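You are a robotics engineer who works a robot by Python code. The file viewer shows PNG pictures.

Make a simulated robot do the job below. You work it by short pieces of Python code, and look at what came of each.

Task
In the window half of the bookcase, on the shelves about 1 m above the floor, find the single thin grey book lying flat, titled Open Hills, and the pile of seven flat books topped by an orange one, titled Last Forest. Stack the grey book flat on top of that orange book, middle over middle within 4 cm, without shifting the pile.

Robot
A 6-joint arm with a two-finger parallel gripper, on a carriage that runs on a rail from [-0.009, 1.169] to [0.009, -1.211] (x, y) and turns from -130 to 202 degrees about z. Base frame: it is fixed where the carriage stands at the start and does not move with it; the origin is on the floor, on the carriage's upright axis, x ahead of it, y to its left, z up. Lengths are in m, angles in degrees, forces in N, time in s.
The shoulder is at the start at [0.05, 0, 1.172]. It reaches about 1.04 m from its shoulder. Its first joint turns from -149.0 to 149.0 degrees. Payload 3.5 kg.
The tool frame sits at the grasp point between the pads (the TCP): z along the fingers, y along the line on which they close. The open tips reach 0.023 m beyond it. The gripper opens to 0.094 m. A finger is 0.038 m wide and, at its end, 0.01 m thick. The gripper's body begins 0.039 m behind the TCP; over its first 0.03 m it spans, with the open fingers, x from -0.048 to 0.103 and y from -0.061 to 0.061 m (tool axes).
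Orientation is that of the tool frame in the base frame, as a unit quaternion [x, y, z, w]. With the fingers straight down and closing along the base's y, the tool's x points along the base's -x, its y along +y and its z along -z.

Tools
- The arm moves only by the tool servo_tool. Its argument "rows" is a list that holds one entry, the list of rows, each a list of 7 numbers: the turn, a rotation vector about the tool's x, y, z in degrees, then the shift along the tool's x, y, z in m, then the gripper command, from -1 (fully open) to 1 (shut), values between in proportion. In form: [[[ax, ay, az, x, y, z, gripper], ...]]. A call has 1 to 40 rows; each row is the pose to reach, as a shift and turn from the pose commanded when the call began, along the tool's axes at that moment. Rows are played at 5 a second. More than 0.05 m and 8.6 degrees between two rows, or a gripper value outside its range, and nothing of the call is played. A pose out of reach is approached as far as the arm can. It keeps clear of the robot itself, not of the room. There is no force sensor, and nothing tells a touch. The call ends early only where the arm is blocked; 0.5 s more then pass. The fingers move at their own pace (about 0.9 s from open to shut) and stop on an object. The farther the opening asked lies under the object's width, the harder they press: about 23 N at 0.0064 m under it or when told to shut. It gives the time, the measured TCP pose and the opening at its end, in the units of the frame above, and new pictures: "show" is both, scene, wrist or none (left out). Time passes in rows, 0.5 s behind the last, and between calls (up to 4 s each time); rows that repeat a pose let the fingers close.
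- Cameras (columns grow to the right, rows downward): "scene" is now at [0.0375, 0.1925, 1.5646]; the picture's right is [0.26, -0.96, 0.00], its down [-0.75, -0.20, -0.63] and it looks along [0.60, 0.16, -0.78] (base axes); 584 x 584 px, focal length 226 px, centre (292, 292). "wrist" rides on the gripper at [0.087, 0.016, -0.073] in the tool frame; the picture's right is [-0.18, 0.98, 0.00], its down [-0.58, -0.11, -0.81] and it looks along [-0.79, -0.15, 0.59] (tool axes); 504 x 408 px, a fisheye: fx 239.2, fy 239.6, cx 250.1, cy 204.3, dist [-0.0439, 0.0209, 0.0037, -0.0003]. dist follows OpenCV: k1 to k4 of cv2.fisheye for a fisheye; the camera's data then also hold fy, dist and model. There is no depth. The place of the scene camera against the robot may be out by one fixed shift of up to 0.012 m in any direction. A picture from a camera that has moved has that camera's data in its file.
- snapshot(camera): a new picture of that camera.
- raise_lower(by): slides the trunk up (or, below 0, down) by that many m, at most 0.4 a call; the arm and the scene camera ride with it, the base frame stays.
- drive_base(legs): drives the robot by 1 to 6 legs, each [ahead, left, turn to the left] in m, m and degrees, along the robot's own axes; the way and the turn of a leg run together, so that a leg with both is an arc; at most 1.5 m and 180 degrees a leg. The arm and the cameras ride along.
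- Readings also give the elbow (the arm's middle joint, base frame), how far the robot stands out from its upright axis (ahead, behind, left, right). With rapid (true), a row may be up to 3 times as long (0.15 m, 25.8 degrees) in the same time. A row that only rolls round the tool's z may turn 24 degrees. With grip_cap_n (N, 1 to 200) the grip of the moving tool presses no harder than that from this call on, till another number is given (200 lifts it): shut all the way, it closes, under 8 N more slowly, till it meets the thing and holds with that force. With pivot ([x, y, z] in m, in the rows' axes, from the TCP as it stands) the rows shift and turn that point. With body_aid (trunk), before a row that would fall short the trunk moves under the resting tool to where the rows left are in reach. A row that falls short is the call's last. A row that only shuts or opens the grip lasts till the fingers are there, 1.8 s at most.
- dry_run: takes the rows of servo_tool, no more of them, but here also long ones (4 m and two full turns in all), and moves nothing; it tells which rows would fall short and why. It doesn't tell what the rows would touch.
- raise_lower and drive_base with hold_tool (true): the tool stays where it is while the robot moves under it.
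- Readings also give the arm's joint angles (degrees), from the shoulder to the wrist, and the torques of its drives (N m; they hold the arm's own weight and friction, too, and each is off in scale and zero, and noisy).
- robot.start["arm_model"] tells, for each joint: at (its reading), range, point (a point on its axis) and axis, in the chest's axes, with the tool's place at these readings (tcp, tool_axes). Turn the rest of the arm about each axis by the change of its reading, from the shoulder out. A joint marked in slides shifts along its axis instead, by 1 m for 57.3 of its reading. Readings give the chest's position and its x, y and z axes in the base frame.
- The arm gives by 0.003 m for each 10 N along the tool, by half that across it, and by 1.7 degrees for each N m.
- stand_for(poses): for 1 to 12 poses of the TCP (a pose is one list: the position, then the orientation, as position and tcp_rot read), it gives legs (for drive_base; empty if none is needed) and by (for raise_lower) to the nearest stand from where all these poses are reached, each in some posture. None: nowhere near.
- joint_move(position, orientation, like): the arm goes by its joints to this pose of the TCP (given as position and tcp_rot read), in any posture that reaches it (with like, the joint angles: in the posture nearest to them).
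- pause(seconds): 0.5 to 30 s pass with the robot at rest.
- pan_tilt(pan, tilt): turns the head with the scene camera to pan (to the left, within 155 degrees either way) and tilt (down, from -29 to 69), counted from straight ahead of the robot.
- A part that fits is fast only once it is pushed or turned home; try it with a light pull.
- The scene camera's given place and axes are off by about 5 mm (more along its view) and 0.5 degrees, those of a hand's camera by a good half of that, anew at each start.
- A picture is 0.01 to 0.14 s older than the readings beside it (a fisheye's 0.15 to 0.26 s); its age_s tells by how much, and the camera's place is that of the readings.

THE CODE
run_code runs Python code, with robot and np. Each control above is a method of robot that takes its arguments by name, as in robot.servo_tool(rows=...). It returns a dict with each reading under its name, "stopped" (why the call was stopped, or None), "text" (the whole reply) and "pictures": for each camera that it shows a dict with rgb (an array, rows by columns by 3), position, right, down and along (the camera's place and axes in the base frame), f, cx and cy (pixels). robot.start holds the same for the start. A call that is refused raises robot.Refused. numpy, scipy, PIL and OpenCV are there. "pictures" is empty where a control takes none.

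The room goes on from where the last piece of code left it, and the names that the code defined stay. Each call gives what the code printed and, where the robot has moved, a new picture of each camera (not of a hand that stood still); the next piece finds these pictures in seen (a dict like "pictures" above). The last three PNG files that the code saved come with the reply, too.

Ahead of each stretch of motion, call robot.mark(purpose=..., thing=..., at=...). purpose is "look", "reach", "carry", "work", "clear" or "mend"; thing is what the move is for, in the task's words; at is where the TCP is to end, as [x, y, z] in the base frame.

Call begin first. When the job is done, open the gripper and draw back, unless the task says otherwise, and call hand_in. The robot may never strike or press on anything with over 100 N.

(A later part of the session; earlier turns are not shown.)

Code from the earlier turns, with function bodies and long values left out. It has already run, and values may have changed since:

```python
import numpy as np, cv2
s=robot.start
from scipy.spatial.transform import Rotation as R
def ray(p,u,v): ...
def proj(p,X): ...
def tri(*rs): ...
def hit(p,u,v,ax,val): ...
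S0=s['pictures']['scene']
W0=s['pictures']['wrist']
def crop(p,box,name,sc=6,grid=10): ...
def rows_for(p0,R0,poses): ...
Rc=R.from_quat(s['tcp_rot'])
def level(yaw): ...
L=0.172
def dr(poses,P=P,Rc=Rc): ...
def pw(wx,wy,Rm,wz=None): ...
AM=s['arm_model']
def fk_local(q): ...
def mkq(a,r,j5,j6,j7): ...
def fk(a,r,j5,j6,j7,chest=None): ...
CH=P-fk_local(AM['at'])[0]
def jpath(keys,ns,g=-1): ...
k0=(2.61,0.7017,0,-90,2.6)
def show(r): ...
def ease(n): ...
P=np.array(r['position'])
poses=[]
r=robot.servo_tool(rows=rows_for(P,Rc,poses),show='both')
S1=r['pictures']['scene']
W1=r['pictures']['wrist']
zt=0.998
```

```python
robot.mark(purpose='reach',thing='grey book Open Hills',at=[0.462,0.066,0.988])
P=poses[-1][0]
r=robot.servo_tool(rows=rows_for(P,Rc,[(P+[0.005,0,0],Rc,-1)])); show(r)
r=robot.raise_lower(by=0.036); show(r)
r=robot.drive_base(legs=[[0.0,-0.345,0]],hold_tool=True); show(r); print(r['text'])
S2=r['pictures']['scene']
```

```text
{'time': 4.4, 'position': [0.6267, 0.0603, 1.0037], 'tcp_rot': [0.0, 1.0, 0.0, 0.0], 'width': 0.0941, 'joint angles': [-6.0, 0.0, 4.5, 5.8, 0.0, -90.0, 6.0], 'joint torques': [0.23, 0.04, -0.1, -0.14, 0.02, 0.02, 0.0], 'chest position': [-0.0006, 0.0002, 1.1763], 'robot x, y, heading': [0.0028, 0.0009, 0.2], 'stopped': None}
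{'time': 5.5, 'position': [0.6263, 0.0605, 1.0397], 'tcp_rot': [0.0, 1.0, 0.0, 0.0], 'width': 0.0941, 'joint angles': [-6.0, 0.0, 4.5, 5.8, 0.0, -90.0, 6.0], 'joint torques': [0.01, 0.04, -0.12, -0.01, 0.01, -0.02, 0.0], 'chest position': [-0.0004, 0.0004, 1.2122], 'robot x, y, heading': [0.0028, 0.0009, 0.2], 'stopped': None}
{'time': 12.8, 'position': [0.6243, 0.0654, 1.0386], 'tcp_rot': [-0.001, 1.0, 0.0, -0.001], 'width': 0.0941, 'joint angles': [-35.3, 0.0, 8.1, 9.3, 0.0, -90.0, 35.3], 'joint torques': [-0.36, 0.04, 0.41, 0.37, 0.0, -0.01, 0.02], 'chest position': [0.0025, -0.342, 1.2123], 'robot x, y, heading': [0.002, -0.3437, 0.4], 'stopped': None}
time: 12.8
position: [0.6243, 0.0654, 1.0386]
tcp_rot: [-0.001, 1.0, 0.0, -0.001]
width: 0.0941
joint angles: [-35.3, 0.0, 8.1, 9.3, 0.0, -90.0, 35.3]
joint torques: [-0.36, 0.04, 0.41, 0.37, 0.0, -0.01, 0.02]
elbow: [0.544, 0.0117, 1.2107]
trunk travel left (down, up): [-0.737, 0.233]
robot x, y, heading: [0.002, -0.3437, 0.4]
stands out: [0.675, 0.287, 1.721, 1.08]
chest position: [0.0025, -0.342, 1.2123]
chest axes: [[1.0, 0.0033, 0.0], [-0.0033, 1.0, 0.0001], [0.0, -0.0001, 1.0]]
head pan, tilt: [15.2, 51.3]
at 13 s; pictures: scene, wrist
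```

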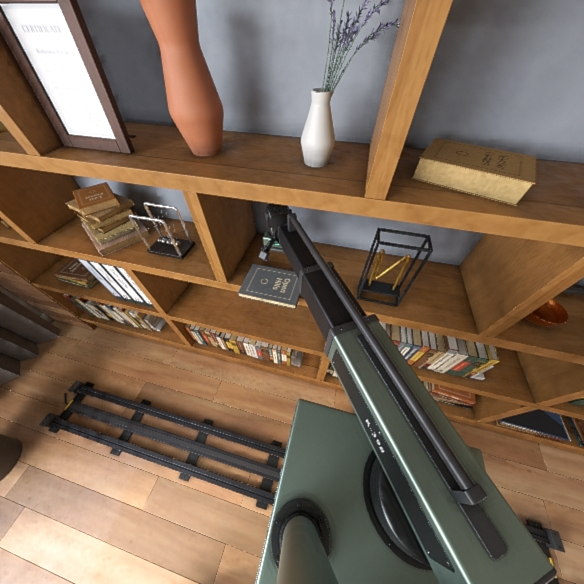

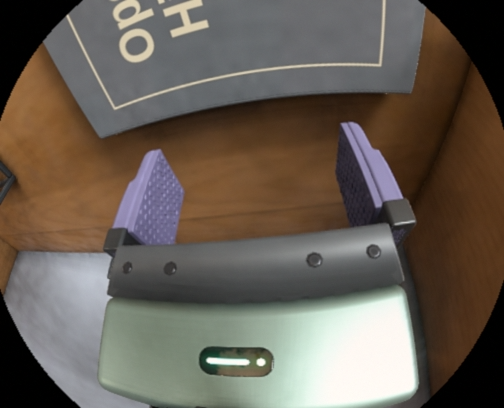

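```python
W2=seen['wrist']; print(S2['position'],W2['position'])
crop(S2,(225,250,325,320),'a.png',11)
crop(S2,(55,170,155,265),'b.png',11)
print(hit(W2,412,92.5,2,.998),hit(W2,100.5,138,2,.998))
st=r
P=np.array(r['position']);Rc=R.from_quat(r['tcp_rot']);Wp=P-L*Rc.apply([0,0,1]);print(Wp)
HD=np.degrees(np.arctan2(r['chest axes'][0][1],r['chest axes'][0][0]))
SH=np.array(r['chest position'])+0.05*np.array(r['chest axes'][0])
def pose_w(wx,wy,wz,j5,j6,j7):
    a=np.degrees(np.arctan2(wy-SH[1],wx-SH[0]))
    Rm=fk_local(mkq(a,0.5,j5,j6,j7))[1]
    return np.array([wx,wy,wz])+L*Rm.apply([0,0,1]),Rm
def ang(wx,wy): return np.degrees(np.arctan2(wy-SH[1],wx-SH[0]))
def sm(t): t=np.clip(t,0,1); return t*t*(3-2*t)
wx1,wy1=0.235,0.066
poses=[];N=24
for t in np.linspace(0,1,N+1)[1:]:
    u=sm(t/0.9); v=sm((t-0.2)/0.8)
    wx=Wp[0]+(wx1-Wp[0])*u; wy=Wp[1]+(wy1-Wp[1])*u
    p,Rm=pose_w(wx,wy,Wp[2],-90*v,-90+(90-ang(wx1,wy1))*v,ang(wx,wy)*(1-v))
    poses.append((p,Rm,-1))
def steps(poses,P,Rc):
    pp,RR=P,Rc;o=[]
    for p,Rm,g in poses:
        o.append((np.linalg.norm(p-pp),np.degrees((RR.inv()*Rm).magnitude())));pp,RR=p,Rm
    return np.max(o,0)
print(steps(poses,P,Rc),dr(poses,P,Rc))
for p,Rm,g in poses[::2]: print(p,Rm.apply([0,0,1]),p+Rm.apply([0.103,0,-0.07]))
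print(poses[-1][1].as_matrix().T)
```

```text
[ 0.0391 -0.1495  1.6046] [0.537  0.0822 1.1143]
[0.5997 0.1692 0.998 ] [ 0.5988 -0.0335  0.998 ]
[0.6246 0.0654 1.2106]
[0.0201 9.8144] every row is in reach
[0.6222 0.0654 1.0386] [ 0.0001 -0.0001 -1.    ] [0.5192 0.0654 1.1086]
[0.6042 0.0654 1.0386] [ 0.0001 -0.0001 -1.    ] [0.5012 0.0654 1.1086]
[0.5718 0.0654 1.0386] [ 0.0005 -0.0004 -1.    ] [0.4687 0.0654 1.1086]
[0.5368 0.0598 1.0389] [ 0.0488 -0.0335 -0.9982] [0.4305 0.0594 1.1038]
[0.5072 0.048  1.042 ] [ 0.1695 -0.1025 -0.9802] [0.3943 0.0442 1.0943]
[0.4839 0.0354 1.0521] [ 0.3459 -0.1761 -0.9216] [0.3648 0.0221 1.0859]
[0.4656 0.0277 1.072 ] [ 0.5493 -0.2213 -0.8058] [ 0.3456 -0.0029  1.0855]
[0.4493 0.0287 1.1012] [ 0.7408 -0.2162 -0.636 ] [ 0.3367 -0.0244  1.0982]
[0.4326 0.0379 1.1354] [ 0.8846 -0.1629 -0.4369] [ 0.3341 -0.0374  1.1243]
[0.4166 0.0509 1.1684] [ 0.9655 -0.0878 -0.2451] [ 0.3331 -0.0409  1.1579]
[0.407  0.0613 1.1943] [ 0.9951 -0.0274 -0.0949] [ 0.3334 -0.0391  1.1891]
[0.407  0.0654 1.2087] [ 0.9999 -0.0033 -0.0112] [ 0.3366 -0.0373  1.208 ]
[[-0.     -1.     -0.0001]
 [ 0.0001  0.0001 -1.    ]
 [ 1.     -0.      0.0001]]
at 13 s; pictures: scene, wrist, a.png, b.png
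```

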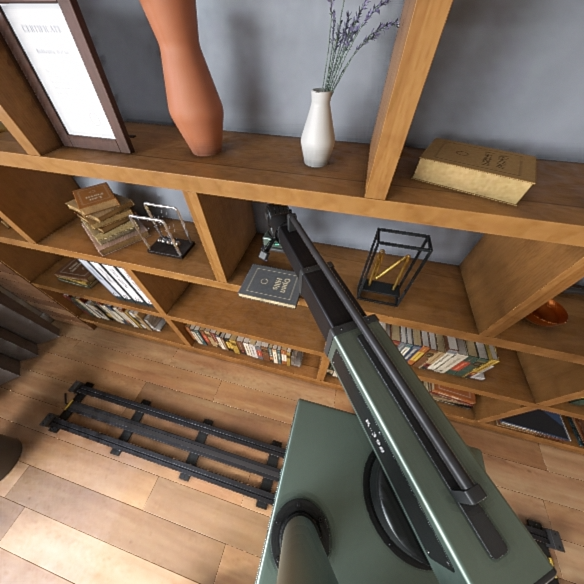

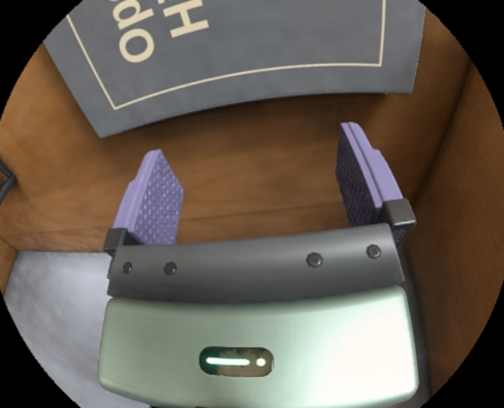

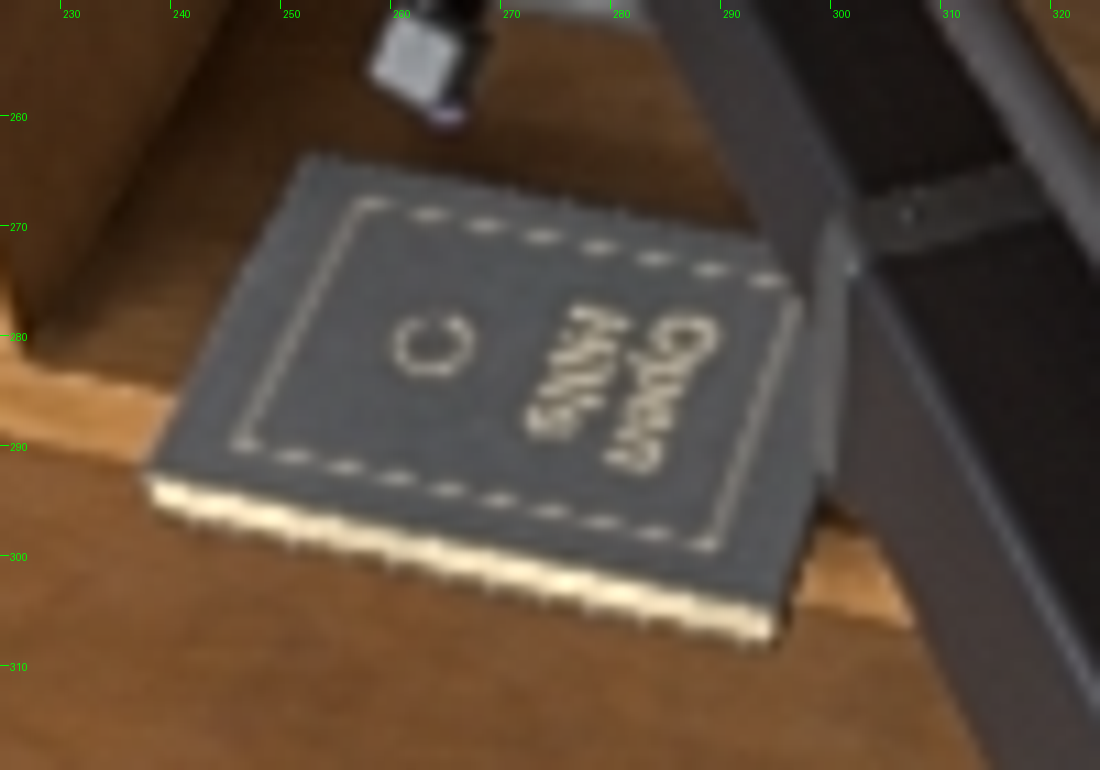

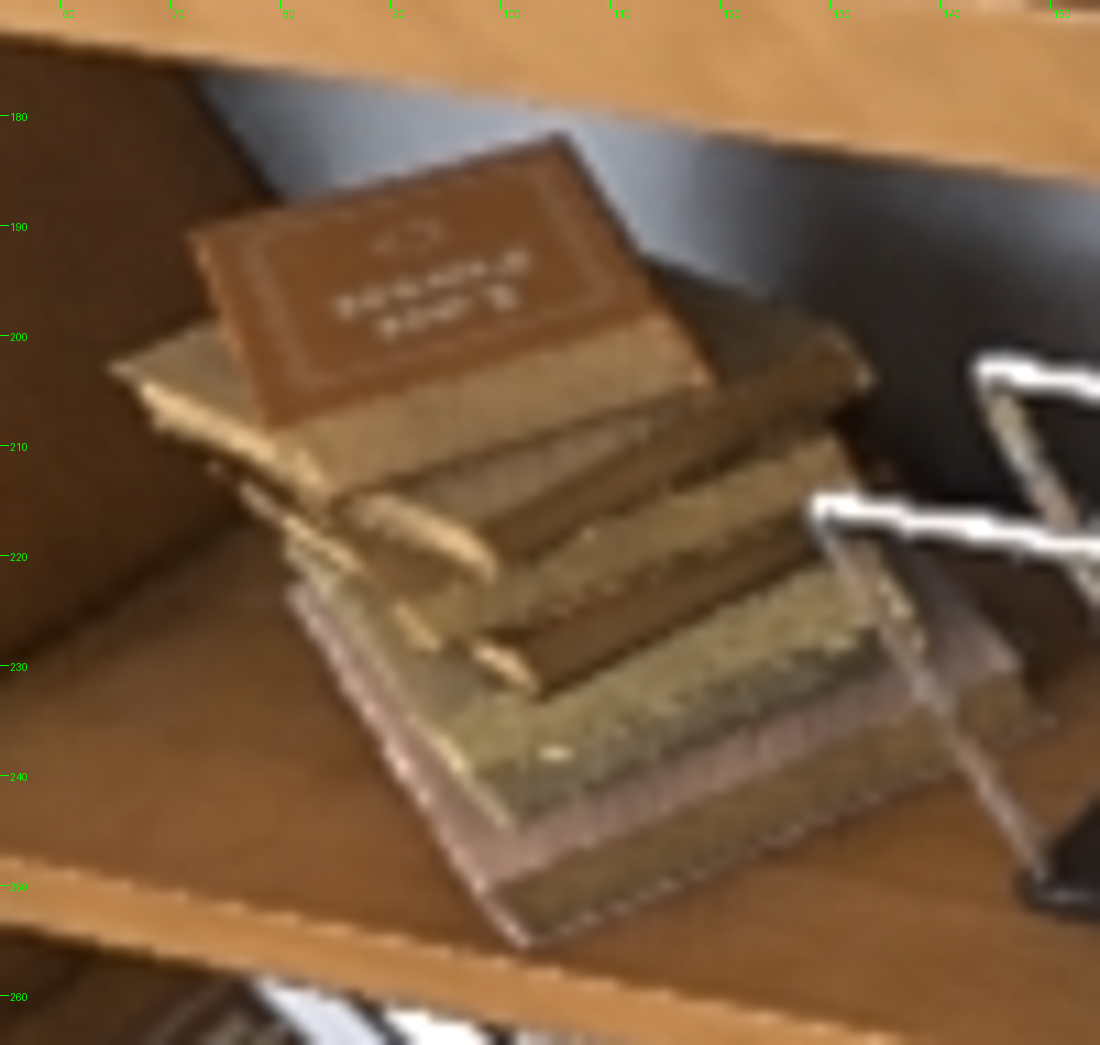

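```python
o0=[(139,192.5),(172,182),(189.5,200),(155,212)];o2=[(71.5,190.7),(105.7,181.5),(115.5,197.8),(78.5,208.3)]
for a,b in zip(o0,o2): print(tri(ray(S0,*a),ray(S2,*b)))
print(tri(ray(S0,170.5,264),ray(S2,102.5,255.5)))
print('book',[hit(S2,*q,2,.998) for q in [(252.3,263.4),(237.5,292),(294.5,304.5)]])
print(tri(ray(S1,336.6,307),ray(S2,237.5,292)),tri(ray(S1,349,278.2),ray(S2,257,267.6)))
def trap(t,a=0.22):
    t=float(np.clip(t,0,1));v=1/(1-a)
    if t<a: return v*t*t/(2*a)
    if t>1-a: return 1-v*(1-t)**2/(2*a)
    return v*(t-a/2)
wx1,wy1=0.232,0.067
GO=-0.5
poses=[];N=28
for t in np.linspace(0,1,N+1)[1:]:
    u=trap(t/0.6,0.3); v=trap((t-0.26)/0.74,0.2)
    wx=Wp[0]+(wx1-Wp[0])*u; wy=Wp[1]+(wy1-Wp[1])*u
    p,Rm=pose_w(wx,wy,Wp[2],-90*v,-90+(90-ang(wx1,wy1))*v,ang(wx,wy)*(1-v))
    poses.append((p,Rm,-1+(GO+1)*v))
low=[min([(p+Rm.apply([a,b,0.023])) for a in(-.019,.019) for b in(-.057,.057)],key=lambda q:q[2]) for p,Rm,g in poses]
print(np.array(low)[5:18,[0,2]].T)
print(steps(poses,P,Rc)); t=dr(poses,P,Rc); print(t)
if t.startswith('every') and steps(poses,P,Rc)[1]<8.6:
    robot.mark(purpose='reach',thing='grey book Open Hills',at=[0.462,0.067,0.988])
    r=robot.servo_tool(rows=rows_for(P,Rc,poses)); show(r)
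    if r['stopped'] is None and abs(r['position'][0]-0.404)<0.005:
        r=robot.raise_lower(by=0.988-r['position'][2]); show(r)
```

```text
(array([0.652 , 0.9291, 1.1546]), [0.0002961562793565975, 0.0003043902547403819])
(array([0.7594, 0.8673, 1.1503]), [0.00035620009474720475, 0.0003608636632145648])
(array([0.6633, 0.7348, 1.1478]), [0.000515445100198832, 0.0005173559642674181])
(array([0.552 , 0.7874, 1.1592]), [0.0005810410448760002, 0.000583717074897066])
(array([0.5079, 0.7919, 0.9697]), [0.00020422181347340334, 0.00021007232678085756])
book [array([0.6027, 0.1633, 0.998 ]), array([0.4581, 0.1603, 0.998 ]), array([ 0.4591, -0.0423,  0.998 ])]
(array([0.4636, 0.1643, 0.9901]), [0.00013529238573427784, 0.00013663601735252576]) (array([0.5919, 0.1406, 0.9928]), [0.0007490889220249621, 0.0007492875597206037])
[[0.4895 0.4561 0.4236 0.3944 0.3689 0.3472 0.3291 0.3162 0.3097 0.3097
  0.3161 0.3288 0.3432]
 [1.0156 1.0156 1.0153 1.0142 1.0126 1.0113 1.0112 1.0126 1.0155 1.0196
  1.0251 1.0318 1.0399]]
[0.0334 7.8876]
every row is in reach
{'time': 18.9, 'position': [0.4045, 0.0689, 1.211], 'tcp_rot': [0.5, -0.499, 0.501, -0.5], 'width': 0.0711, 'joint angles': [-66.0, 0.0, 0.9, 1.9, -90.1, -66.3, 0.0], 'joint torques': [-0.38, 0.04, 0.2, 0.12, -0.97, -0.06, -0.05], 'chest position': [0.0025, -0.3418, 1.2123], 'robot x, y, heading': [0.002, -0.3438, 0.4], 'stopped': None}
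{'time': 21.8, 'position': [0.4048, 0.0681, 0.9882], 'tcp_rot': [0.499, -0.499, 0.501, -0.501], 'width': 0.0711, 'joint angles': [-66.0, 0.0, 0.9, 1.9, -90.2, -66.3, 0.1], 'joint torques': [-0.05, 0.02, 0.05, 0.06, -0.97, 0.0, -0.04], 'chest position': [0.0022, -0.3417, 0.9873], 'robot x, y, heading': [0.002, -0.3438, 0.4], 'stopped': None}
at 22 s; pictures: scene, wrist
```

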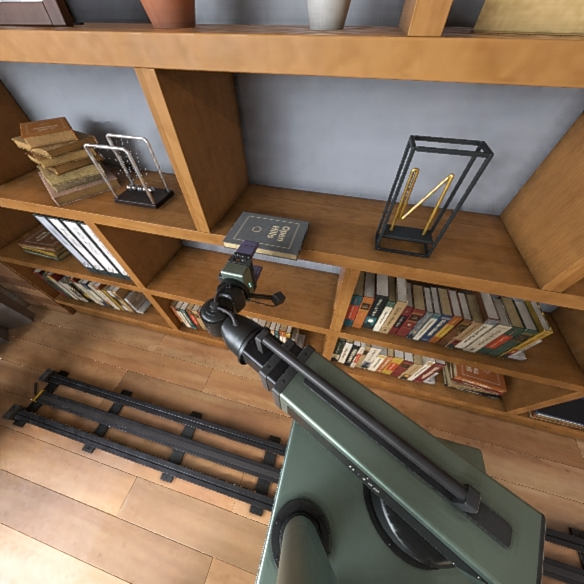

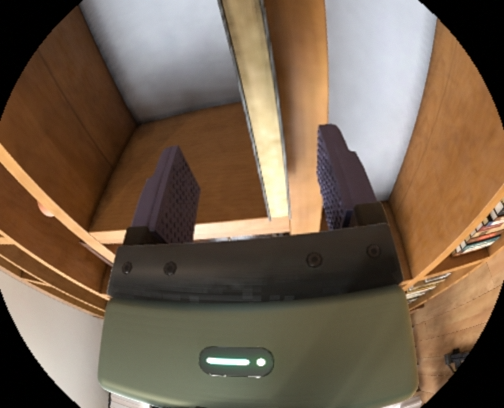

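```python
S3=seen['scene'];W3=seen['wrist'];print(S3['position'],W3['position'],W3['right'],W3['along'])
crop(W3,(160,0,380,250),'a.png',4,10)
crop(S3,(210,195,320,315),'b.png',9)
crop(S3,(0,105,130,215),'c.png',8)
```

```text
[ 0.0391 -0.1494  1.3806] [ 0.3315 -0.0193  0.973 ] [ 0.0018  0.1847 -0.9829] [0.5924 0.7915 0.1498]
at 22 s; pictures: a.png, b.png, c.png
```

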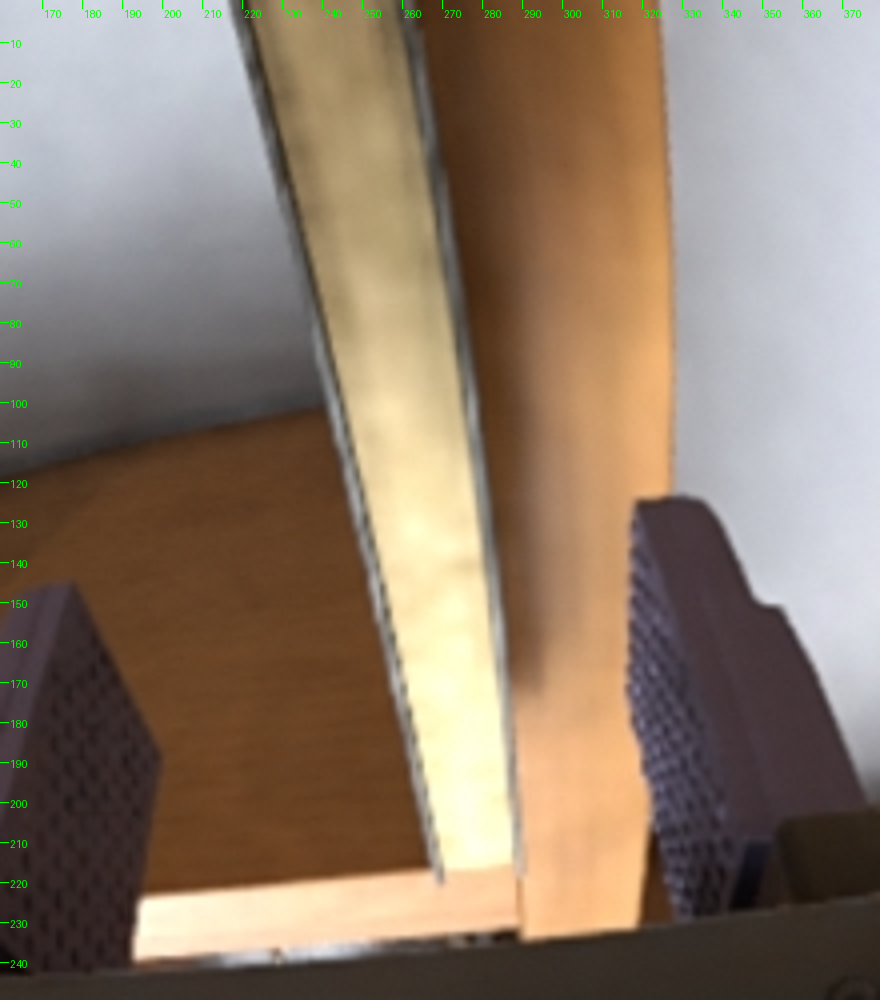

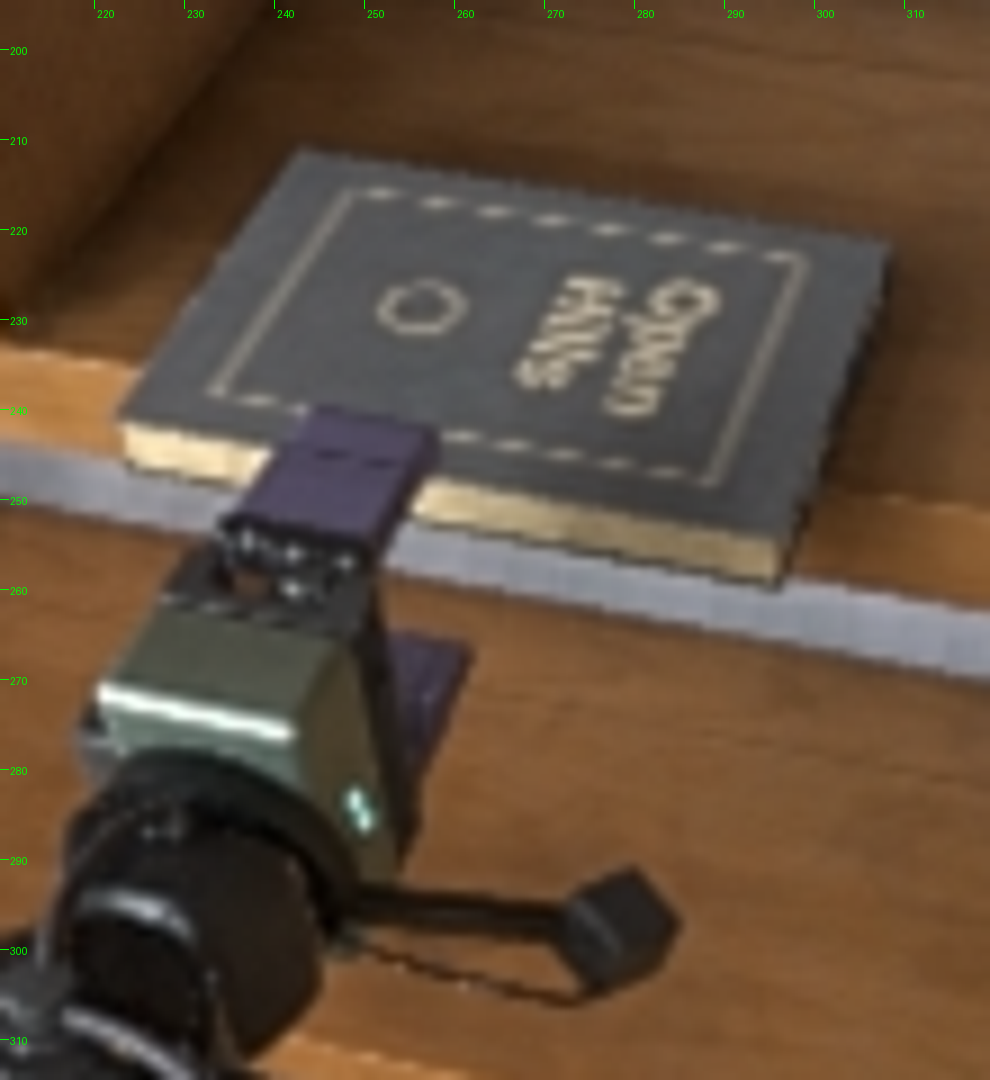

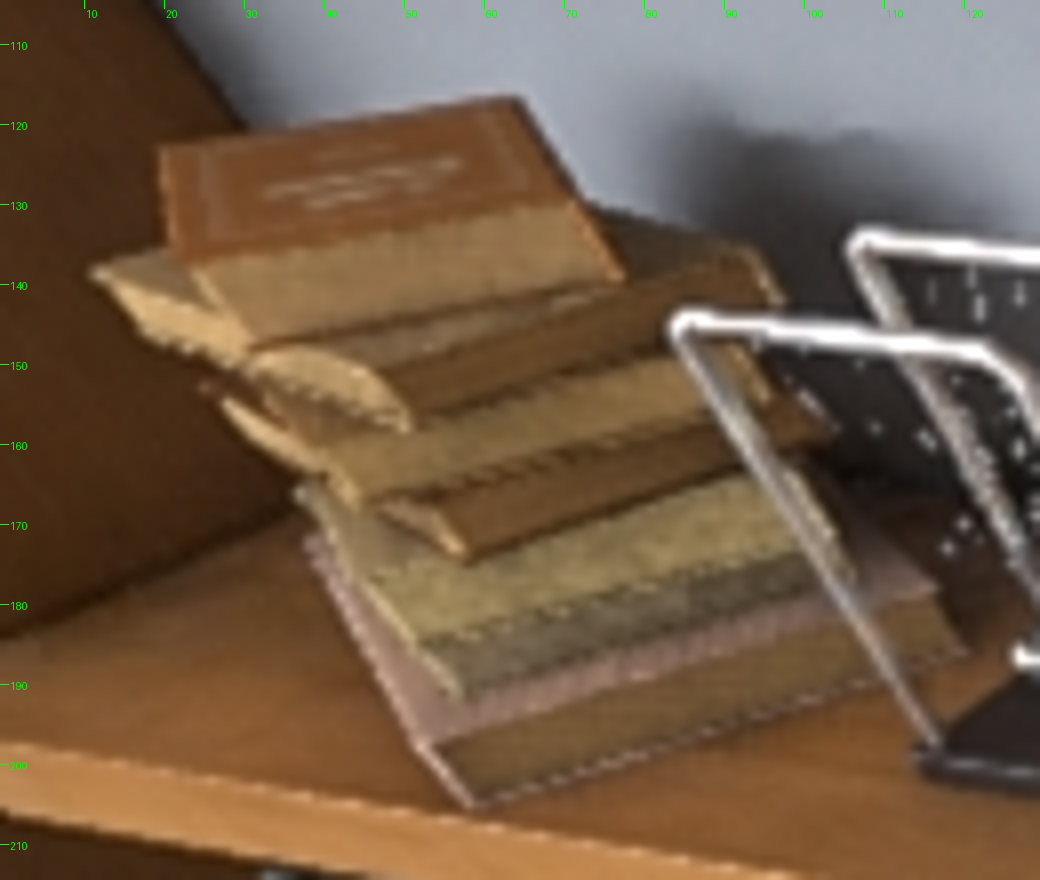

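```python
for q in [(216.5,0),(243,110),(267.8,220.3)]: print('top',hit(W3,*q,0,0.455))
for q in [(264.5,0),(280,110),(290.3,218.5)]: print('bot',hit(W3,*q,0,0.455))
for q in [(324,0),(328,100),(319,228)]: print('shelf bot',hit(W3,*q,0,0.504))
print('near-left top',tri(ray(W3,267.8,220.3),ray(S3,222.3,240.3)),tri(ray(W3,267.8,220.3),ray(S1,336.6,307)))
print('near-left bot',tri(ray(W3,290.3,218.5),ray(S3,223.5,246.3)))
print('book',[hit(S3,*q,2,.997) for q in [(242.7,210.7),(222.3,240.3),(296.7,253.5),(308.5,221.3)]])
print('finger tip scene',proj(S3,[[0.4275,0.068+0.019,0.988+0.045],[0.4275,0.068-0.019,0.988+0.045]]),hit(S3,244.3,239.3,2,1.033),hit(S3,258.3,241.5,2,1.033))
print('finger tips wrist',hit(W3,318.5,124.5,1,0.068-0.019),hit(W3,177.5,145.3,1,0.068-0.019))
o3=[(19.3,122.7),(64.3,116.3),(71.7,129.3),(21.7,136.8)]
for a,b,c in zip(o0,o2,o3): print(tri(ray(S0,*a),ray(S2,*b),ray(S3,*c)))
print('orange bottom D',tri(ray(S0,158.8,219),ray(S2,84,215.5),ray(S3,30.5,148)))
print('second',tri(ray(S0,130.5,205.5),ray(S2,64.3,202.7),ray(S3,10.3,138)),tri(ray(S0,173,223.5),ray(S2,98,218.3),ray(S3,48,151)))
print('pink',tri(ray(S0,170.5,264),ray(S2,102.5,255.5),ray(S3,58.5,205.5)))
```

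```text
top [ 0.455  -0.0147  0.99  ]
top [0.455  0.0527 0.991 ]
top [0.455  0.1743 0.9923]
bot [ 0.455  -0.0101  0.9682]
bot [0.455  0.0564 0.9694]
bot [0.455  0.1753 0.9705]
shelf bot [ 0.504  -0.0034  0.9266]
shelf bot [0.504  0.0808 0.9269]
shelf bot [0.504  0.2871 0.9282]
near-left top (array([0.4531, 0.1617, 0.9935]), [0.005652413721728615, 0.005652833843391188]) (array([0.4554, 0.1671, 0.9944]), [0.004927117286923141, 0.004927513361388381])
near-left bot (array([0.4531, 0.1631, 0.9729]), [0.00537352792135949, 0.0053738354099810565])
book [array([0.602 , 0.1617, 0.997 ]), array([0.4561, 0.1578, 0.997 ]), array([ 0.4582, -0.0463,  0.997 ]), array([ 0.6014, -0.0442,  0.997 ])]
finger tip scene [[240.1969 240.5536]
 [254.976  243.2576]] [0.4346 0.0793 1.033 ] [0.4358 0.0437 1.033 ]
finger tips wrist [0.4258 0.049  0.9525] [0.426  0.049  1.0246]
(array([0.6553, 0.9331, 1.1527]), [0.0004819374483803502, 0.0011746146387142462, 0.0008856337170257577])
(array([0.7612, 0.8693, 1.1493]), [0.0005102538547147073, 0.0006191477006254946, 0.00011145117588795267])
(array([0.664 , 0.7356, 1.1473]), [0.0005764014778353123, 0.0005509583991833993, 0.00010834115021700622])
(array([0.5576, 0.7954, 1.1542]), [0.001386850892997929, 0.001556260661091255, 0.0008244555464604181])
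orange bottom D (array([0.5582, 0.7969, 1.1257]), [0.0028705522400200773, 0.002253383229317353, 0.0011032345403421497])
second (array([0.6146, 0.9573, 1.1204]), [0.0007036495853115354, 0.0008753082469028118, 0.00017370692617182075]) (array([0.5654, 0.7494, 1.1166]), [0.0016385197358212077, 0.0007927824453038046, 0.0024153744993584067])
pink (array([0.5075, 0.7919, 0.9699]), [0.000326054710913241, 0.0004469471815108465, 0.0006860108216495069])
at 22 s; pictures: none, as the robot has not moved
```

```python
from scipy.optimize import least_squares
def adj(p,dt,dr_):
    M=np.stack([p['right'],p['down'],p['along']],1); U,_,Vt=np.linalg.svd(M); M=U@Vt
    M2=M@R.from_rotvec(dr_).as_matrix(); q=dict(p)
    q['position']=np.array(p['position'])+M@dt; q['right'],q['down'],q['along']=M2.T; return q
cams={'S0':S0,'S1':S1,'S2':S2,'S3':S3,'W0':W0,'W1':W1,'W2':W2,'W3':W3}
# book points: (sx,sy,border?,top?)
obs=[('W0',0,(1,1,0,1),(475,127.5)),('W0',0,(1,-1,0,1),(82.5,149.3)),('W0',0,(1,1,1,1),(459.5,94)),('W0',0,(1,-1,1,1),(101.5,110.5)),
('S0',0,(1,1,0,1),(348.6,250)),('S0',0,(-1,1,0,1),(340.7,277.5)),('S0',0,(1,1,1,1),(354.7,254.7)),('S0',0,(-1,1,1,1),(349.7,275.7)),
('W1',1,(1,1,0,1),(444.7,131.7)),('W1',1,(1,-1,0,1),(86,177)),('W1',1,(1,1,1,1),(417.3,102)),('W1',1,(1,-1,1,1),(96,148.3)),
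('W2',1,(1,1,0,1),(412,92.5)),('W2',1,(1,-1,0,1),(100.5,138)),
('S1',1,(1,1,0,1),(341.7,273.3)),('S1',1,(-1,1,0,1),(336.6,307)),('S1',1,(1,1,1,1),(349,278.2)),('S1',1,(-1,1,1,1),(345.5,303.8)),
('S2',1,(1,1,0,1),(252.3,263.4)),('S2',1,(-1,1,0,1),(237.5,292)),('S2',1,(-1,-1,0,1),(294.5,304.5)),('S2',1,(1,1,1,1),(257,267.6)),('S2',1,(-1,1,1,1),(246,289.7)),('S2',1,(-1,-1,1,1),(289.3,299.2)),
('S3',1,(1,1,0,1),(242.7,210.7)),('S3',1,(-1,1,0,1),(222.3,240.3)),('S3',1,(-1,-1,0,1),(296.7,253.5)),('S3',1,(1,-1,0,1),(308.5,221.3)),
('S3',1,(1,1,1,1),(248,215.4)),('S3',1,(-1,1,1,1),(233,238)),('S3',1,(-1,-1,1,1),(288.6,248.2)),('S3',1,(1,-1,1,1),(299,223.3)),('S3',1,(-1,-1,0,0),(296,260)),
('W3',1,(-1,1,0,1),(267.8,220.3)),('W3',1,(-1,1,0,0),(290.3,218.5))]
lines=[('W3',1,(216.5,0)),('W3',1,(243,110)),('W3',0,(264.5,0)),('W3',0,(280,110))]
free=[[('S0',a),('S2',b),('S3',c)] for a,b,c in zip(o0,o2,o3)]+[[('S0',(170.5,264)),('S2',(102.5,255.5)),('S3',(58.5,205.5))]]
names=list(cams)
def unpack(x):
    C={}
    for i,n in enumerate(names):
        o=0 if n[0]=='S' else 6
        C[n]=adj(cams[n],x[o:o+3],x[o+3:o+6]); C[n]['position']=C[n]['position']+x[24+3*i:27+3*i]
    return C
def bp(x,k,pt):
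    w,l,th,zt,bw,bl=x[12:18];cx,cy,ya=x[18+3*k:21+3*k]
    sx,sy,b,t=pt
    v=np.array([sx*(w/2-b*bw),sy*(l/2-b*bl),0]);return np.array([cx,cy,zt-(1-t)*th])+R.from_rotvec([0,0,ya]).apply(v)
TP3=np.array([0.404,0.068,0.988])
def res(x):
    C=unpack(x);e=[]
    for n,k,pt,uv in obs: e+=list((proj(C[n],bp(x,k,pt))[0]-uv)/(0.4 if n[0]=='S' else 0.8))
    for n,t,uv in lines:
        a,b=bp(x,1,(-1,1,0,t)),bp(x,1,(-1,-1,0,t));o,d=ray(C[n],*uv);nn=np.cross(a-o,b-o);e.append(nn@d/np.linalg.norm(nn)*239/0.8)
    for f in free:
        X,_=tri(*[ray(C[n],*uv) for n,uv in f])
        for n,uv in f: e+=list((proj(C[n],X)[0]-uv)/0.6)
    for uv,sg in (((318.5,124.5),-1),((177.5,145.3),1)):
        e+=list((proj(C['W3'],TP3+[0.023,-0.019,sg*0.0355])[0]-uv)/3)
    e.append((bp(x,1,(1,0,0,1))[0]-0.6015)/0.002)
    e+=list(x[0:3]/0.007)+list(x[3:6]/np.radians(.5))+list(x[6:9]/0.003)+list(x[9:12]/np.radians(.3))+list(x[24:]/0.0008)
    return np.array(e)
x0=np.zeros(24+3*len(names));x0[12:24]=[.147,.205,.022,.994,.017,.023,.641,.061,-.08,.528,.066,0]
sol=least_squares(res,x0,x_scale=0.001);x=sol.x
print(np.sqrt(np.mean(sol.fun**2)),'scene',x[:3],np.degrees(x[3:6]),'wrist',x[6:9],np.degrees(x[9:12]))
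print('dims',x[12:18],'pose',x[21:24],'near edge',bp(x,1,(-1,0,0,1)))
print(np.sqrt(np.diag(np.linalg.inv(sol.jac.T@sol.jac)))[12:24])
C=unpack(x)
for f in free: print(tri(*[ray(C[n],*uv) for n,uv in f])[0])
print('shelf edge',hit(C['S1'],336.5,298.7,2,x[15]-x[14]),hit(C['S3'],300,249.3,2,x[15]-x[14]))
```

```text
0.521826238584814 scene [-0.0083  0.0035 -0.007 ] [-0.2285  0.2143  0.1607] wrist [-0.0004 -0.0023  0.0034] [-0.0072  0.2978 -0.4929]
dims [0.1474 0.2081 0.0211 0.9908 0.0175 0.0248] pose [0.5281 0.0645 0.006 ] near edge [0.4544 0.0641 0.9908]
[0.001  0.0009 0.0004 0.0008 0.0003 0.0003 0.0012 0.0013 0.0034 0.001
 0.0012 0.003 ]
[0.6497 0.936  1.1515]
[0.7552 0.8715 1.1479]
[0.6576 0.7384 1.1464]
[0.5515 0.799  1.1535]
[0.5004 0.7947 0.9696]
shelf edge [0.5018 0.1716 0.9697] [ 0.4983 -0.0396  0.9697]
at 22 s; pictures: none, as the robot has not moved
```

```python
robot.mark(purpose='reach',thing='grey book Open Hills',at=[0.4615,0.0645,0.981])
r=robot.raise_lower(by=-0.007); show(r)
P=np.array([0.4045,0.068,r['position'][2]]);Rc=level(0)
T=np.array([0.4615,0.0645,P[2]])
poses=[(P+(T-P)*t,Rc,GO+0.4*t) for t in ease(7)]+[(T,Rc,1),(T,Rc,1)]
r=robot.servo_tool(rows=rows_for(P,Rc,poses),show='both'); show(r)
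S4=r['pictures']['scene'];W4=r['pictures']['wrist']
crop(W4,(160,0,380,250),'a.png',4,10)
crop(S4,(210,195,320,315),'b.png',9)
```

```text
{'time': 22.5, 'position': [0.4055, 0.0674, 0.9816], 'tcp_rot': [0.499, -0.5, 0.501, -0.499], 'width': 0.0711, 'joint angles': [-66.0, 0.0, 0.9, 1.9, -90.1, -66.3, 0.1], 'joint torques': [-0.03, 0.02, -0.12, -0.07, -0.97, 0.0, -0.04], 'chest position': [0.0018, -0.3429, 0.9809], 'robot x, y, heading': [0.002, -0.3438, 0.4], 'stopped': None}
{'time': 25.0, 'position': [0.4615, 0.0642, 0.9831], 'tcp_rot': [0.498, -0.499, 0.502, -0.501], 'width': 0.0207, 'joint angles': [-59.5, 0.0, 1.5, 2.6, -90.5, -59.8, 0.2], 'joint torques': [0.16, 0.04, -0.48, -0.73, -0.11, -0.15, -0.02], 'chest position': [0.0016, -0.343, 0.9811], 'robot x, y, heading': [0.002, -0.3438, 0.4], 'stopped': None}
at 25 s; pictures: scene, wrist, a.png, b.png
```

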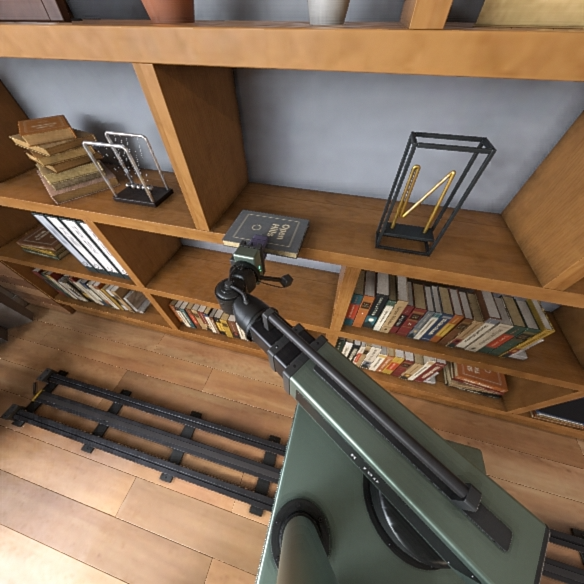

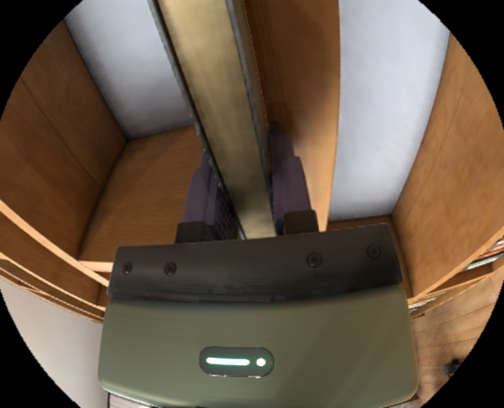

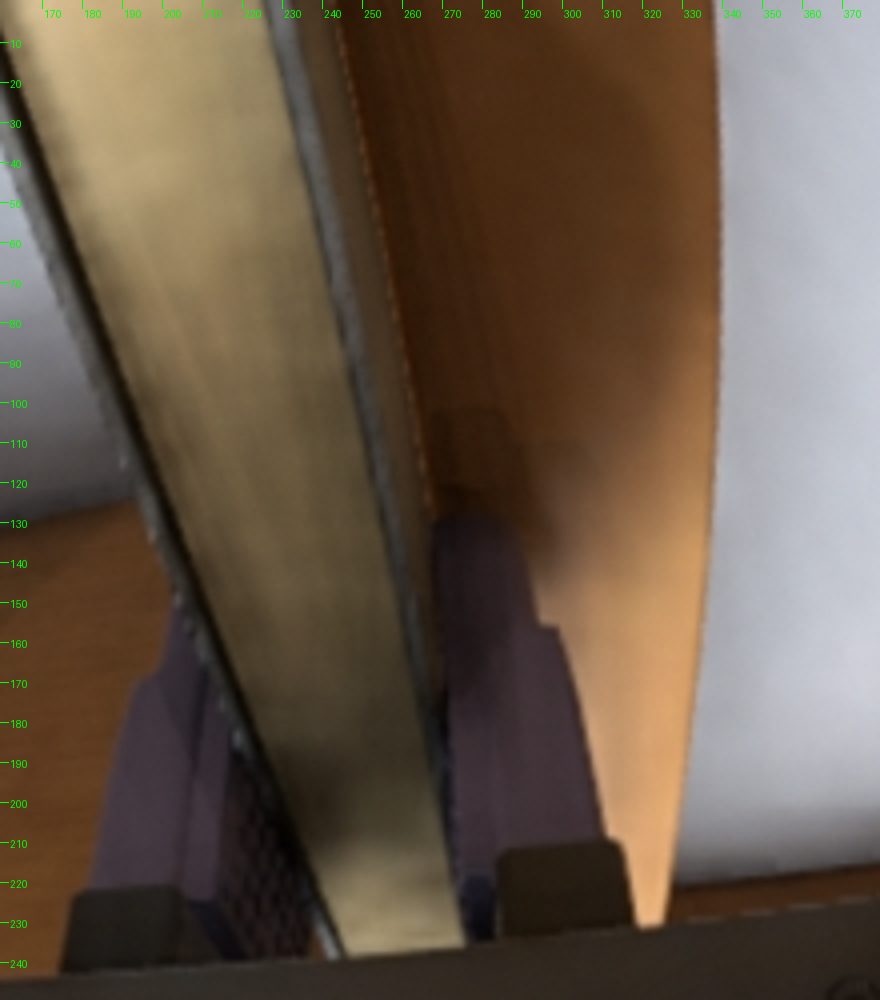

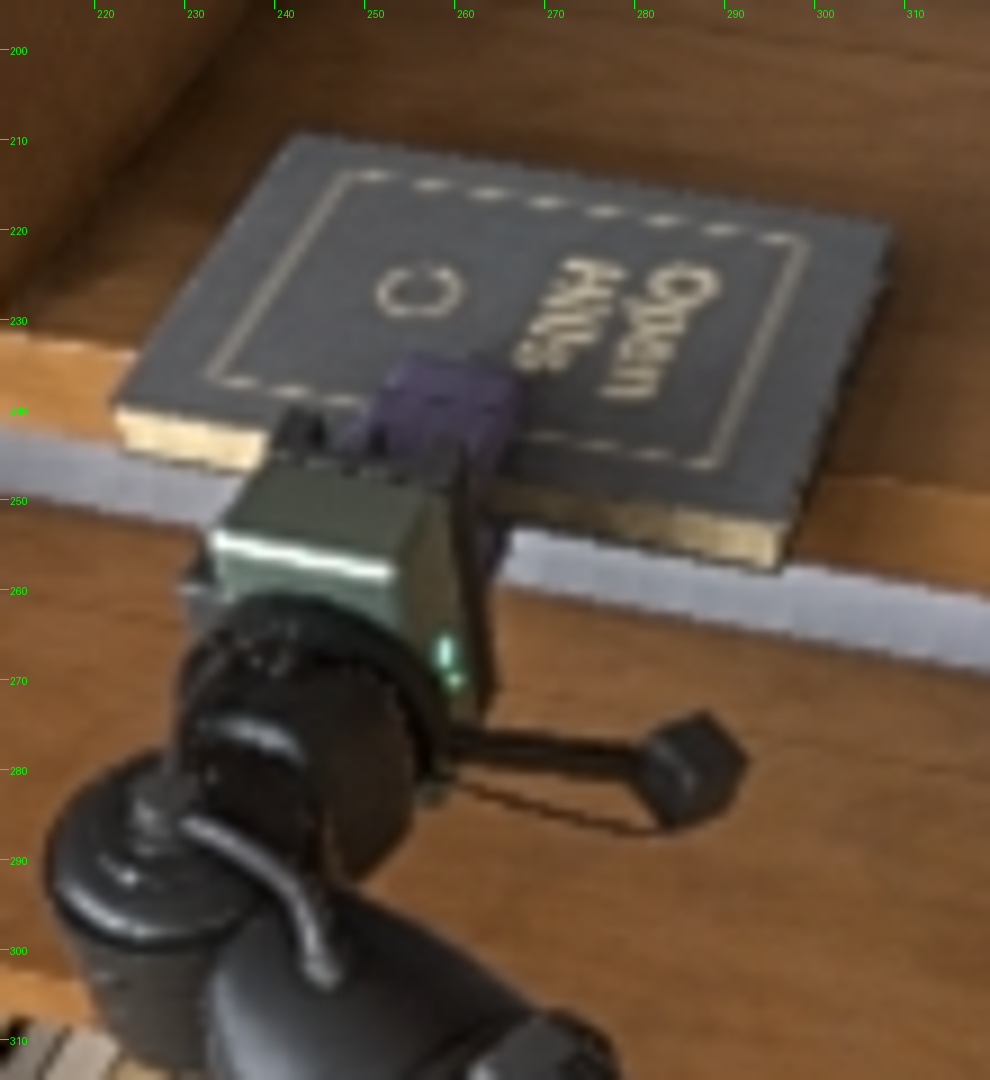

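```python
robot.mark(purpose='carry',thing='grey book Open Hills',at=[0.579,0.882,1.162])
r=robot.raise_lower(by=0.03); show(r)
S5=robot.snapshot(camera='scene')['pictures']['scene'];W5=robot.snapshot(camera='wrist')['pictures']['wrist']
crop(W5,(140,0,360,250),'a.png',4,10)
crop(S5,(210,195,320,315),'b.png',9)
```

```text
{'time': 25.8, 'position': [0.4621, 0.0653, 1.0113], 'tcp_rot': [-0.5, 0.502, -0.499, 0.499], 'width': 0.0207, 'joint angles': [-59.5, 0.0, 1.5, 2.6, -89.7, -59.8, -0.1], 'joint torques': [-0.15, 0.03, 0.18, 0.1, -1.83, 0.01, -0.01], 'chest position': [0.0016, -0.342, 1.0123], 'robot x, y, heading': [0.002, -0.3438, 0.4], 'stopped': None}
at 26 s; pictures: scene, wrist, a.png, b.png
```

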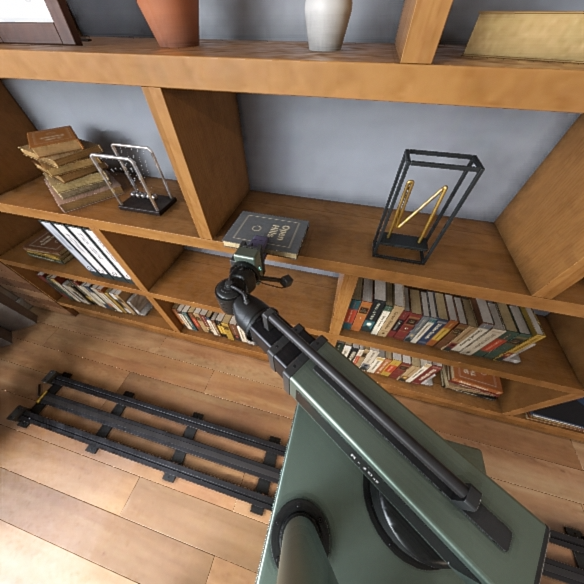

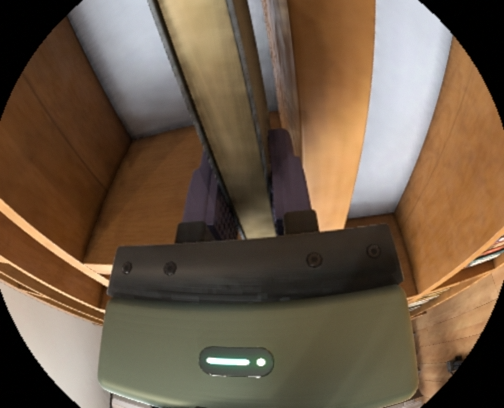

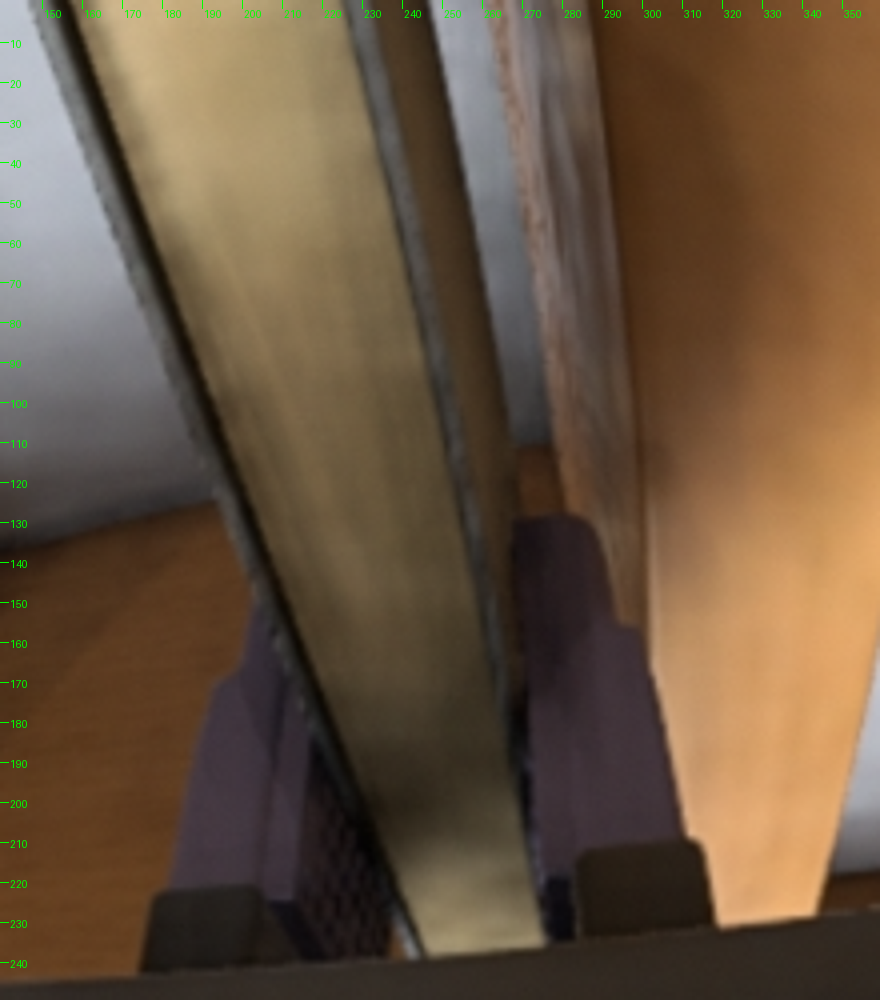

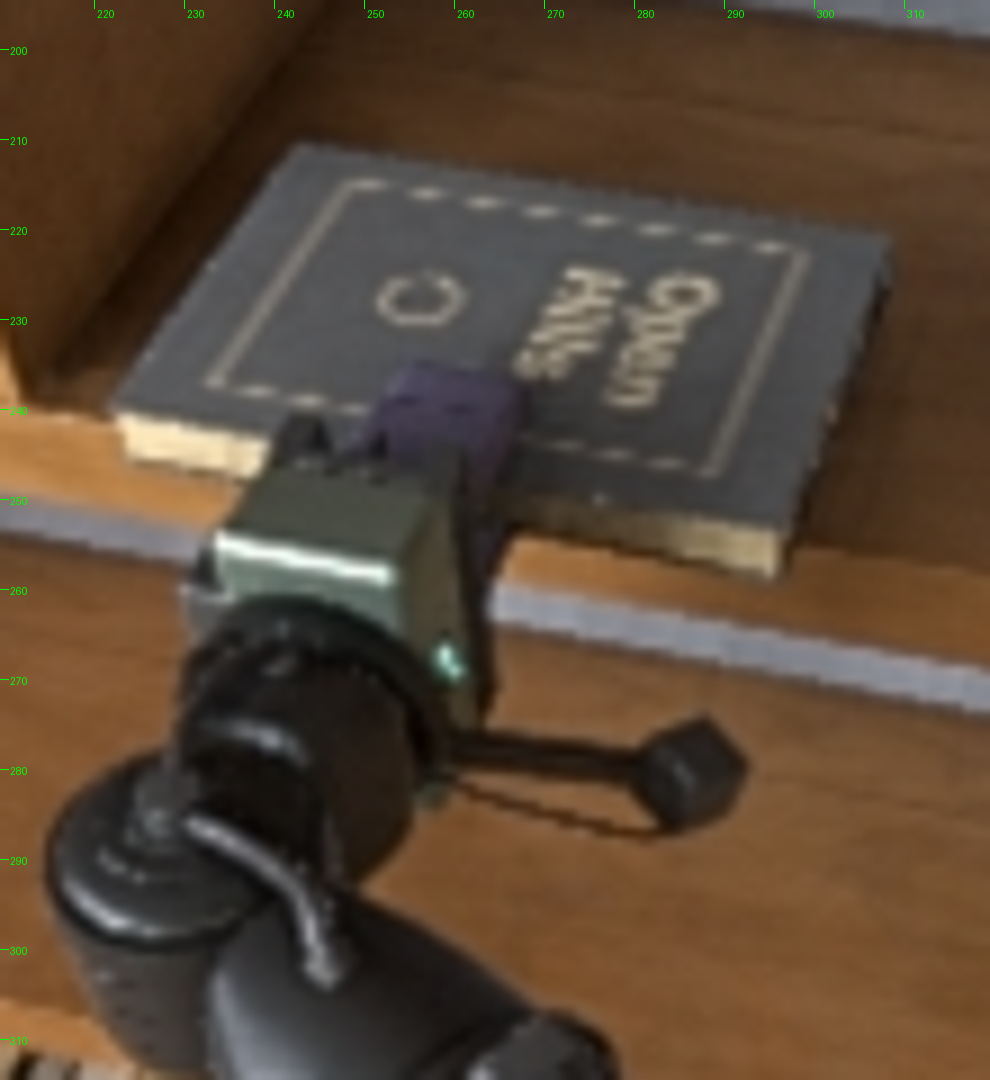

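```python
P=np.array([0.4615,0.0645,1.0115]);Rc=level(0)
T=np.array([0.322,0.066,P[2]])
poses=[(P+(T-P)*t,Rc,1) for t in ease(10)]
t=dr(poses,P,Rc);print(t)
assert t.startswith('every')
r=robot.servo_tool(rows=rows_for(P,Rc,poses)); show(r)
assert r['stopped'] is None and r['position'][0]<0.327 and r['width']>0.018
r=robot.raise_lower(by=0.178); show(r)
assert r['stopped'] is None and r['width']>0.018
r=robot.drive_base(legs=[[0,0.89,0]]); show(r); print(r['chest axes'])
S6=robot.snapshot(camera='scene')['pictures']['scene'];W6=robot.snapshot(camera='wrist')['pictures']['wrist']
crop(S6,(180,130,380,300),'a.png',6)
```

```text
every row is in reach
{'time': 29.0, 'position': [0.3232, 0.0663, 1.0106], 'tcp_rot': [0.497, -0.498, 0.502, -0.502], 'width': 0.0207, 'joint angles': [-76.2, 0.0, 0.1, 1.0, -90.5, -76.5, 0.1], 'joint torques': [0.43, 0.03, 0.04, 0.08, -2.05, 0.01, -0.03], 'chest position': [0.0027, -0.3407, 1.0094], 'robot x, y, heading': [0.002, -0.3438, 0.4], 'stopped': None}
{'time': 31.5, 'position': [0.3234, 0.0657, 1.1886], 'tcp_rot': [0.497, -0.498, 0.502, -0.502], 'width': 0.0207, 'joint angles': [-76.2, 0.0, 0.1, 1.0, -90.5, -76.5, 0.1], 'joint torques': [0.02, 0.01, 0.01, -0.39, -2.14, -0.01, -0.02], 'chest position': [0.0029, -0.3408, 1.1862], 'robot x, y, heading': [0.002, -0.3437, 0.4], 'stopped': None}
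{'time': 36.3, 'position': [0.3164, 0.9693, 1.1885], 'tcp_rot': [-0.498, 0.498, -0.502, 0.502], 'width': 0.0207, 'joint angles': [-76.2, 0.0, 0.1, 1.0, -90.5, -76.5, 0.1], 'joint torques': [0.11, 0.05, 0.43, 0.12, -2.05, 0.09, -0.03], 'chest position': [-0.004, 0.5611, 1.188], 'robot x, y, heading': [-0.0056, 0.5602, 0.7], 'stopped': None}
[[1.0, 0.0078, -0.0001], [-0.0078, 1.0, 0.0], [0.0001, 0.0, 1.0]]
at 36 s; pictures: scene, wrist, a.png
```

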